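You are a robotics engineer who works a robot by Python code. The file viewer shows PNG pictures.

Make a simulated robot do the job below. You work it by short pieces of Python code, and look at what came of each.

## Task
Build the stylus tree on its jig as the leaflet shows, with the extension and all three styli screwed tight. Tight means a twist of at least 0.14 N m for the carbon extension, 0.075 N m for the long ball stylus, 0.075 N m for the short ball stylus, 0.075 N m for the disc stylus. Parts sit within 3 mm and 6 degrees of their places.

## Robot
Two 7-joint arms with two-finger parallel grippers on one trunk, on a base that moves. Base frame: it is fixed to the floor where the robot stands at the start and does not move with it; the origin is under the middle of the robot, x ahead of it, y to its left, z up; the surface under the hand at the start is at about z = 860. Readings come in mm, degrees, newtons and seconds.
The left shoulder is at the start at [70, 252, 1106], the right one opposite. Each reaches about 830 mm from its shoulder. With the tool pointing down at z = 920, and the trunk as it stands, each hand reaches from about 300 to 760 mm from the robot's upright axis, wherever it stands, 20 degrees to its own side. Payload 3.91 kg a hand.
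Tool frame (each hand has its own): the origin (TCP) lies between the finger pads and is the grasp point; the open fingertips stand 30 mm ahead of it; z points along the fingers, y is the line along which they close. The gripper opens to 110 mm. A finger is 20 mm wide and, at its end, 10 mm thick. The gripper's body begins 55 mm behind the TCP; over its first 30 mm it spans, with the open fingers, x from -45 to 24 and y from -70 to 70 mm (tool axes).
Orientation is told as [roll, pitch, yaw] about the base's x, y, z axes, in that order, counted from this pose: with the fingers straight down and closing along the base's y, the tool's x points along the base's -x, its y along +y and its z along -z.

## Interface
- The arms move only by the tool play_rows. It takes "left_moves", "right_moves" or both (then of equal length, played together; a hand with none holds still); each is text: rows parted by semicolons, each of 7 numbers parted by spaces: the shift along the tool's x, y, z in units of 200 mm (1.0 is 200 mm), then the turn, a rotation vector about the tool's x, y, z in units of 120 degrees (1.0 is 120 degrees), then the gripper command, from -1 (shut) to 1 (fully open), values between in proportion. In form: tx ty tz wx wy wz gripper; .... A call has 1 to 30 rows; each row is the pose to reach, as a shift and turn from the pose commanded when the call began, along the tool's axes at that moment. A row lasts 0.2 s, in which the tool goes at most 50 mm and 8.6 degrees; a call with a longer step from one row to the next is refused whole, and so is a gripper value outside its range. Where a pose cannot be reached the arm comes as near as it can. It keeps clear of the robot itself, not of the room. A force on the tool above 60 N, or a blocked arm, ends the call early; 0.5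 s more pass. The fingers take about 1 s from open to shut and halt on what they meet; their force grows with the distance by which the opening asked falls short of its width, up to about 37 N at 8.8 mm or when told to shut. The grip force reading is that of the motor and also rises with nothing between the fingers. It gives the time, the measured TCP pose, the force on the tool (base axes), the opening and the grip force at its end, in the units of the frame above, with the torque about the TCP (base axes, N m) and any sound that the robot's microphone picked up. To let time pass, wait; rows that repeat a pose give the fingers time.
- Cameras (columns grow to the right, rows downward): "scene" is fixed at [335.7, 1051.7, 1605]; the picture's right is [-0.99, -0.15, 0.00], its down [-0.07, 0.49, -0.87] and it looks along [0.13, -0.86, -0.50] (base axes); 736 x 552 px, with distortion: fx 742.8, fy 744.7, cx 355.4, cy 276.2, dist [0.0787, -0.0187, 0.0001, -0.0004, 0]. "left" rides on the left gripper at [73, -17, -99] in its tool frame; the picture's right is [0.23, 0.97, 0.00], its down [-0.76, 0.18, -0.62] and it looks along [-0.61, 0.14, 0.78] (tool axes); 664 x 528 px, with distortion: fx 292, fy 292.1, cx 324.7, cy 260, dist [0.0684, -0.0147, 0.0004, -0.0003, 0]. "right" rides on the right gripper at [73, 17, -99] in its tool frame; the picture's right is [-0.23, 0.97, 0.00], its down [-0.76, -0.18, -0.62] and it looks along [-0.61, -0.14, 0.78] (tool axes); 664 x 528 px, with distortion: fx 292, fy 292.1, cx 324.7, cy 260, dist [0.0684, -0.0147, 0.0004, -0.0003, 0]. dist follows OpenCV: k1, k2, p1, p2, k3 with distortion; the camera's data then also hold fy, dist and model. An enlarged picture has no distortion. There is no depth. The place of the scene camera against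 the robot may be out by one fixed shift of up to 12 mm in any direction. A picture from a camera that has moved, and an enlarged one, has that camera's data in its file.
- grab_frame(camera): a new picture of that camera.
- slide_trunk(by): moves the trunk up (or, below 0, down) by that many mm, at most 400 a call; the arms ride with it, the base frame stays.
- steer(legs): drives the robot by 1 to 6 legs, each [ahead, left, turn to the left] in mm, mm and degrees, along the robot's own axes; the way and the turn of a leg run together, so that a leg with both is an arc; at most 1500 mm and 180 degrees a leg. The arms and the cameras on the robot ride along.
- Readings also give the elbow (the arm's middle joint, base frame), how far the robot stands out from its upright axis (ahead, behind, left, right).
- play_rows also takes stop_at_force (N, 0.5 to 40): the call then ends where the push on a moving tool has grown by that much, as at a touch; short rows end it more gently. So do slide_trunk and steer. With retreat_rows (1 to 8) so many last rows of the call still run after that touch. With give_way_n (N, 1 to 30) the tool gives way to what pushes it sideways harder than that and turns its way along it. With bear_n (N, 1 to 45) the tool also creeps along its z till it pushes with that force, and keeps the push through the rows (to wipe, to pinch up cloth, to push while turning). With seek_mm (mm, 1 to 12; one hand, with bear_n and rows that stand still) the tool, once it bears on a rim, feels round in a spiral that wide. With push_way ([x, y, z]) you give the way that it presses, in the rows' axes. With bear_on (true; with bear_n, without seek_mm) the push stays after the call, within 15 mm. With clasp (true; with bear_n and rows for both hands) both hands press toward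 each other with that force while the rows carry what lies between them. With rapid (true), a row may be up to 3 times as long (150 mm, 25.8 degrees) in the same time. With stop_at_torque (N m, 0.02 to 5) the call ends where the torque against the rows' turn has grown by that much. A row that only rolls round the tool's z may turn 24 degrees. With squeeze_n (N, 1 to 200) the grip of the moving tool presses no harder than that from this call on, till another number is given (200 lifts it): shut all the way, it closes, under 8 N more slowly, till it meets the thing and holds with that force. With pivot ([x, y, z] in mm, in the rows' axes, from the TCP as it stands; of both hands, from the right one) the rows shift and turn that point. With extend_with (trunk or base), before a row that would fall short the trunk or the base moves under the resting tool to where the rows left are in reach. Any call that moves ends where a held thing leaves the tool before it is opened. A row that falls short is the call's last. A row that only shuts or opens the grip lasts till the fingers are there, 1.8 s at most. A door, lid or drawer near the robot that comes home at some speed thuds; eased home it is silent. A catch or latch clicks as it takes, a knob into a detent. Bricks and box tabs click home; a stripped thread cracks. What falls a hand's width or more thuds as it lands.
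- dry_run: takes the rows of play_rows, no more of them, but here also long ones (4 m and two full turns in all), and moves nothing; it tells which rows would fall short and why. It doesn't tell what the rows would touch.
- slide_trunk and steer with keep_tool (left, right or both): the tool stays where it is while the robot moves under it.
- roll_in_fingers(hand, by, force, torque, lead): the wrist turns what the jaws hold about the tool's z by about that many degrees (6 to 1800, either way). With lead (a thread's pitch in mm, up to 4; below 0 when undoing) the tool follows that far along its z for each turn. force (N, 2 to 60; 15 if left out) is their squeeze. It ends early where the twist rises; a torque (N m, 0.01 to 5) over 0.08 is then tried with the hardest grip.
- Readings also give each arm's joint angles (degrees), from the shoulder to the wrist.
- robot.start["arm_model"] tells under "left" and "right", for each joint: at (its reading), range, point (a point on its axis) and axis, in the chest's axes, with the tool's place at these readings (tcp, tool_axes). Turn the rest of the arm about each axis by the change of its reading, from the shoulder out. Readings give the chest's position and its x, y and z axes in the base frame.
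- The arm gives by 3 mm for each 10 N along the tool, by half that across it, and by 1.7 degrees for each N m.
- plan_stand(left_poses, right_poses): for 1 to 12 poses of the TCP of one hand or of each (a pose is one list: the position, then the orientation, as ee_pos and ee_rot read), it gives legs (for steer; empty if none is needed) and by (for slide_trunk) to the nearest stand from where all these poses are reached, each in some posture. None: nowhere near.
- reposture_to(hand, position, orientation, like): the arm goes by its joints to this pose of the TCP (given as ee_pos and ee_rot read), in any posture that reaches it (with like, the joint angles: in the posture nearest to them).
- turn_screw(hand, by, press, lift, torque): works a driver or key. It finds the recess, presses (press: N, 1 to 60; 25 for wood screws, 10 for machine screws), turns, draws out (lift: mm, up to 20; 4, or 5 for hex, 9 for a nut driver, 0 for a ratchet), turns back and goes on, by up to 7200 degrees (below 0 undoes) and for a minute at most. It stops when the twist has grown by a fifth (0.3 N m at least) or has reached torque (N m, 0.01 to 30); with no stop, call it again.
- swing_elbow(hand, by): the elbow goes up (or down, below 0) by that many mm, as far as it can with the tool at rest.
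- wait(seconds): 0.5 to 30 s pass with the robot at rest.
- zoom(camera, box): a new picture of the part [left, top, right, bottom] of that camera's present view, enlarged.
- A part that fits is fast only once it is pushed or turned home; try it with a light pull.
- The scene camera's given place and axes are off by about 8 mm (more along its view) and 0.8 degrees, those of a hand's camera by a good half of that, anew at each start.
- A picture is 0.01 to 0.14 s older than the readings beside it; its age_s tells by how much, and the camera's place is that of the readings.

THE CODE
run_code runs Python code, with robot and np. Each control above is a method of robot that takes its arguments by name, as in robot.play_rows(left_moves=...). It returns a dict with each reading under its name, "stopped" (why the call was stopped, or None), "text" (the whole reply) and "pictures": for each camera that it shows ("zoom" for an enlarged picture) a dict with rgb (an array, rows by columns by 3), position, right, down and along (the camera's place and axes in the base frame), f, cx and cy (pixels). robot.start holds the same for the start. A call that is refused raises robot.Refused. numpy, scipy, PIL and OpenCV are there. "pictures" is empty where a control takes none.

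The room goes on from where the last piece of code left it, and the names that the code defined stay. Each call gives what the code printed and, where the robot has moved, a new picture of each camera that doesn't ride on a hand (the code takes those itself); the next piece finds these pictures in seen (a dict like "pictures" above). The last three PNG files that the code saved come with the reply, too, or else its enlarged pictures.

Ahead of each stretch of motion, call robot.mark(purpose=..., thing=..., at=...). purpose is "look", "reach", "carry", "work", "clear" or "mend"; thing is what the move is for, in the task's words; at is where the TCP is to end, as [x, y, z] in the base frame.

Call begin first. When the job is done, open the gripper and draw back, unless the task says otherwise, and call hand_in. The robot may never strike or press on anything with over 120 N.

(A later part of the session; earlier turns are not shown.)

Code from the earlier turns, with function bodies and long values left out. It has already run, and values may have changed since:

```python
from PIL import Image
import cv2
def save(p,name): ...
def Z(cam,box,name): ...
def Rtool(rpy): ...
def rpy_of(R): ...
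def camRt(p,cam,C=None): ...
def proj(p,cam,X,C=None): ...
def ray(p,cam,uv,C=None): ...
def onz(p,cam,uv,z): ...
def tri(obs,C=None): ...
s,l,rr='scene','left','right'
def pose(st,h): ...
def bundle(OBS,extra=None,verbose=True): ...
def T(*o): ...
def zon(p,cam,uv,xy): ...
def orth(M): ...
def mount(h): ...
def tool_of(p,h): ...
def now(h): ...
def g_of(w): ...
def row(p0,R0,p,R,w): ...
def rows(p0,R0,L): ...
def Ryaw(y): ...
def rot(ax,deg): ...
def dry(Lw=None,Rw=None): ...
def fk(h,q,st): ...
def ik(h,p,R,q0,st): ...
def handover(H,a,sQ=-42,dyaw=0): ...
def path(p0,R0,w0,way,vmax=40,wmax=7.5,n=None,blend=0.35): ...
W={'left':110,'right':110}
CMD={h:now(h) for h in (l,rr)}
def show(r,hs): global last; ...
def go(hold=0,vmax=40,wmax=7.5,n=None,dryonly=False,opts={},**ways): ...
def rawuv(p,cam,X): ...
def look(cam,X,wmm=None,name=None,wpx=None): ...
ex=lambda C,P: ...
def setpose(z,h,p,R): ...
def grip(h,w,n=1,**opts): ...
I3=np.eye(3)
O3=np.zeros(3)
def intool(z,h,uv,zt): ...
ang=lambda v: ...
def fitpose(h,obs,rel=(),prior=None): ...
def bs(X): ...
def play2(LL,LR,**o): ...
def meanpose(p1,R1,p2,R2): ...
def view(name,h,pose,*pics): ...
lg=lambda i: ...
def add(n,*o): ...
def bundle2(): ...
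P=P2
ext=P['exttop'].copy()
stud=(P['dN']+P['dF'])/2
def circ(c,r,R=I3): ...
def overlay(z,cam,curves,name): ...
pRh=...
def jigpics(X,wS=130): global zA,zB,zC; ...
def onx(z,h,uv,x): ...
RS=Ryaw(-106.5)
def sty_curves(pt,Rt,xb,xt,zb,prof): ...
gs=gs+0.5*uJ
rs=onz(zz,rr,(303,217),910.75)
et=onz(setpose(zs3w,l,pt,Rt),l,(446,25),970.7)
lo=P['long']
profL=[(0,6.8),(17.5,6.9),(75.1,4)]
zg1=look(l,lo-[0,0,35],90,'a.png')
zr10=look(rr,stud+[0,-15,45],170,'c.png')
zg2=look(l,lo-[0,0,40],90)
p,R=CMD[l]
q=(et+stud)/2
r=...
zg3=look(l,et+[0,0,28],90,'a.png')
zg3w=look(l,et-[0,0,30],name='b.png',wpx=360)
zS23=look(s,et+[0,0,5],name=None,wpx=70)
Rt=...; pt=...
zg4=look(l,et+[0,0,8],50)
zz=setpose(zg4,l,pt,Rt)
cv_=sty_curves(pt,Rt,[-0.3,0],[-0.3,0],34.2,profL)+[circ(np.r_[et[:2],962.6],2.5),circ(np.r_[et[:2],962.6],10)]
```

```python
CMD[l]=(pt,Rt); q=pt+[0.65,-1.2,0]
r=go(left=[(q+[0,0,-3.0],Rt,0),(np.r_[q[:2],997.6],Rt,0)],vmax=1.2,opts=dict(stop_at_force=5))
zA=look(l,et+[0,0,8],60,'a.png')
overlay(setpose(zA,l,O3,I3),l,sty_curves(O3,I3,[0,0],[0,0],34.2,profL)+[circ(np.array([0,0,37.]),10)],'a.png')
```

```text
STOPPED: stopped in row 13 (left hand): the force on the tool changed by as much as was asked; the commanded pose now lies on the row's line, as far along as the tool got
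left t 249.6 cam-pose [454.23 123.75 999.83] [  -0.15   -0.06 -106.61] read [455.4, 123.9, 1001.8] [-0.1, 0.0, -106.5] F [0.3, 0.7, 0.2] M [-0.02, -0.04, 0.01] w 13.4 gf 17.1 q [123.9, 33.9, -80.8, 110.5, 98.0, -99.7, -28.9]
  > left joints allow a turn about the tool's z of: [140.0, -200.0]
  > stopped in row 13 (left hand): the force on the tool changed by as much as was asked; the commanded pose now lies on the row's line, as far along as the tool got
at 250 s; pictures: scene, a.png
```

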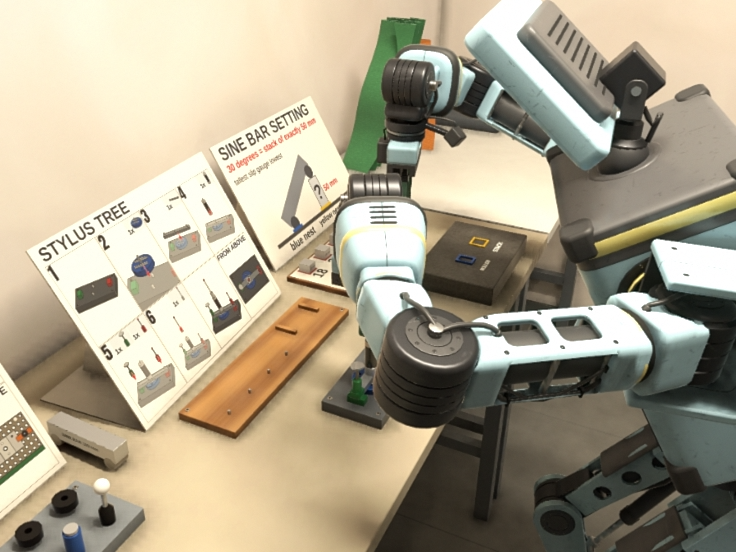

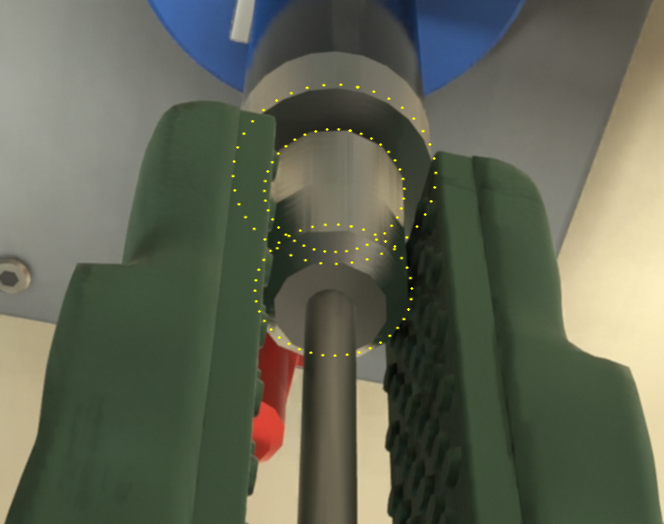

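```python
robot.mark(purpose='work',thing='long ball stylus, screwed tight',at=[float(et[0]),float(et[1]),997.5])
r=robot.roll_in_fingers(hand='left',by=1440,force=15,torque=0.105,lead=0.8)
show(r,[l]); print(r['left_elbow'])
zA=look(l,et+[0,0,8],60,'a.png')
overlay(setpose(zA,l,O3,I3),l,sty_curves(O3,I3,[0,0],[0,0],34.2,profL)+[circ(np.array([0,0,34.2]),10)],'a.png')
zw=look(l,et-[0,0,30],name='b.png',wpx=420)
```

```text
STOPPED: the twist at the wrist rose to the torque asked for
left t 302.4 cam-pose [454.75 122.15 998.8 ] [ -0.15  -0.51 -35.62] read [454.6, 124.8, 999.3] [0.0, -0.6, -35.5] F [0.3, -0.8, -0.2] M [0.02, 0.01, -0.01] w 22.8 gf 0.1 q [106.2, 28.5, -59.2, 110.8, 87.1, -116.2, 42.9]
  > fingers rolled: 1069.0
  > strokes: 10
  > stopped: the twist at the wrist rose to the torque asked for
[370.8, 388.0, 1050.9]
at 302 s; pictures: scene, a.png, b.png
```

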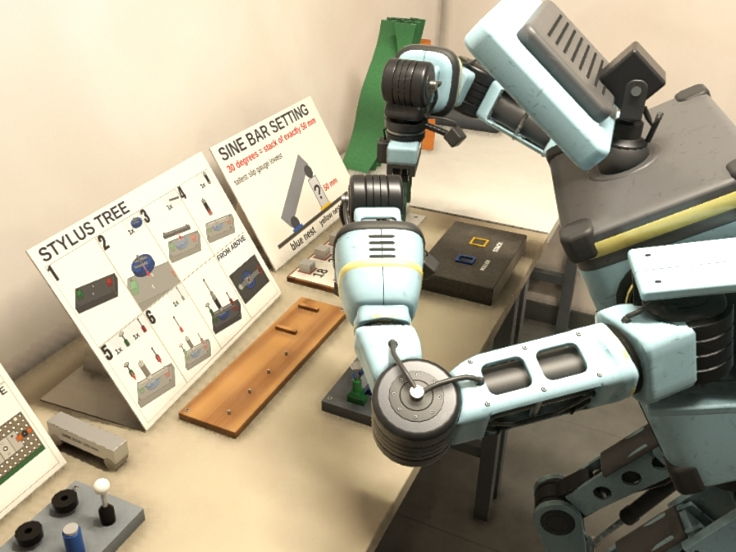

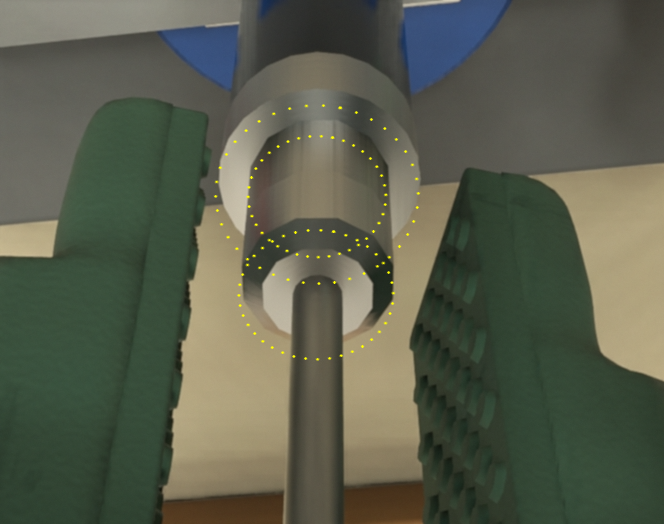

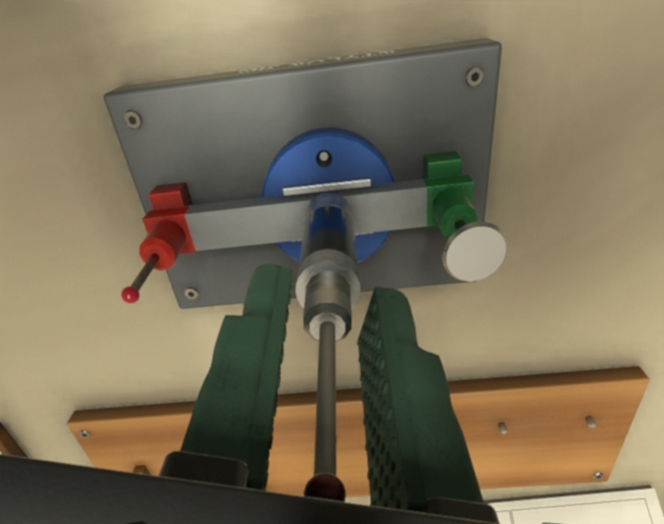

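```python
pt,Rt=lg(-1); CMD[l]=(pt,Rt); W[l]=23
robot.mark(purpose='clear',thing='finished stylus tree',at=[385.,250.,1125.])
r=go(left=[(pt+[0,0,25],Rt,45),(np.r_[pt[:2],1105],Rt,70),(np.array([385,250,1125.]),Ryaw(-20),100)],vmax=28,opts=dict(squeeze_n=200))
zF=look(s,stud+[0,0,65],300,'a.png'); zF2=look(s,stud+[0,0,20],130,'b.png'); zF3=look(rr,stud+[0,-15,45],170,'c.png')
print(proj(zF,s,np.r_[stud[:2],1037.7]),proj(zF,s,np.r_[rs[:2],951.7]),proj(zF,s,np.r_[gs[:2],946.9]))
```

```text
left t 305.2 cam-pose [ 383.94  248.11 1125.28] [ -0.22  -0.2  -19.87] read [386.2, 249.3, 1125.4] [-0.2, -0.2, -19.7] F [-0.7, 0.0, -0.6] M [0.02, -0.01, -0.01] w 98.2 gf 0.1 q [145.6, 55.5, -81.4, 118.9, 118.9, -108.0, 49.5]
  > left joints allow a turn about the tool's z of: [220.0, -130.0]
[374.19 109.06] [434.71 207.1 ] [319.47 361.71]
at 305 s; pictures: scene, a.png, b.png, c.png
```

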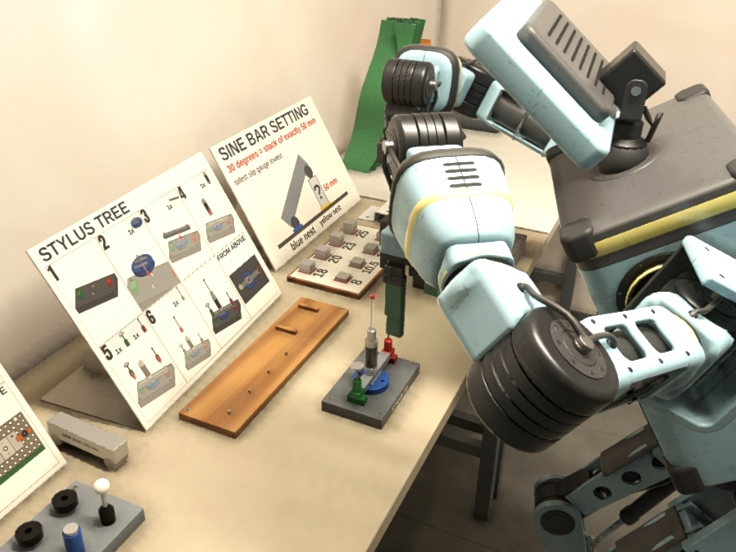

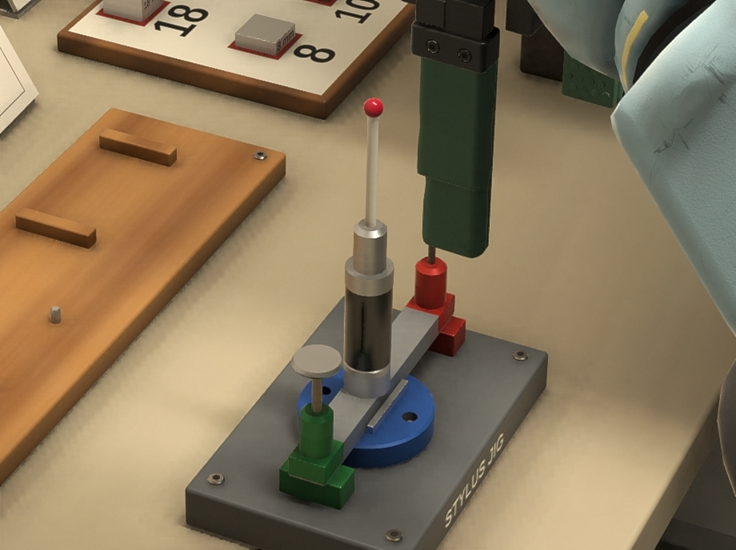

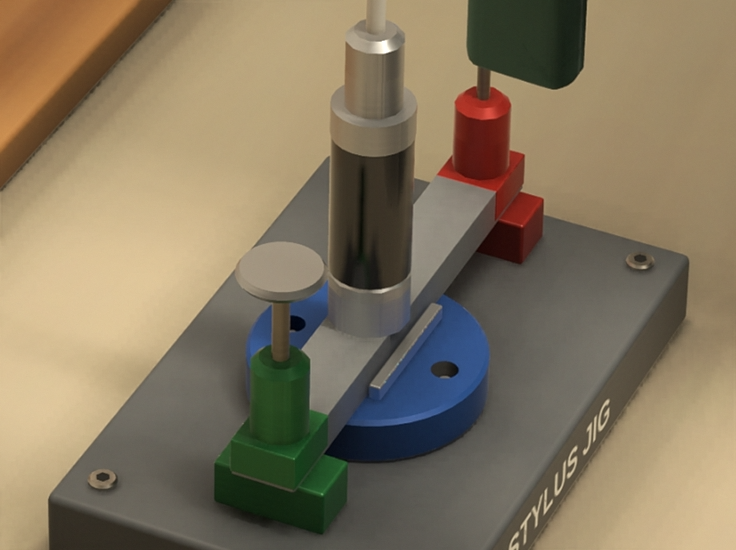

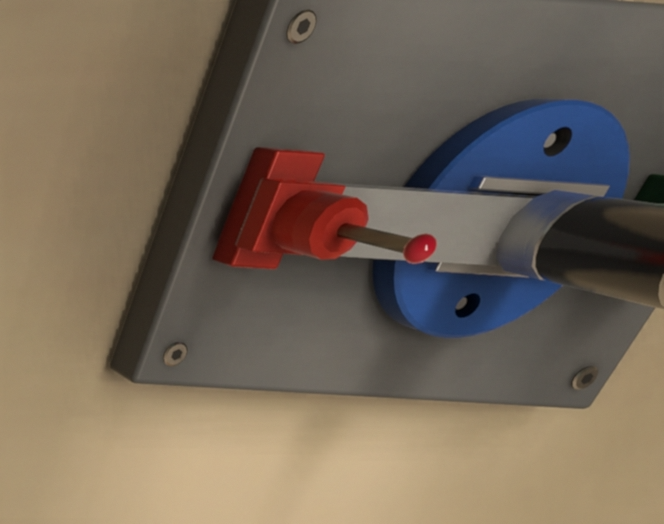

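Request:
hand_in()

```text
Handed in.
```

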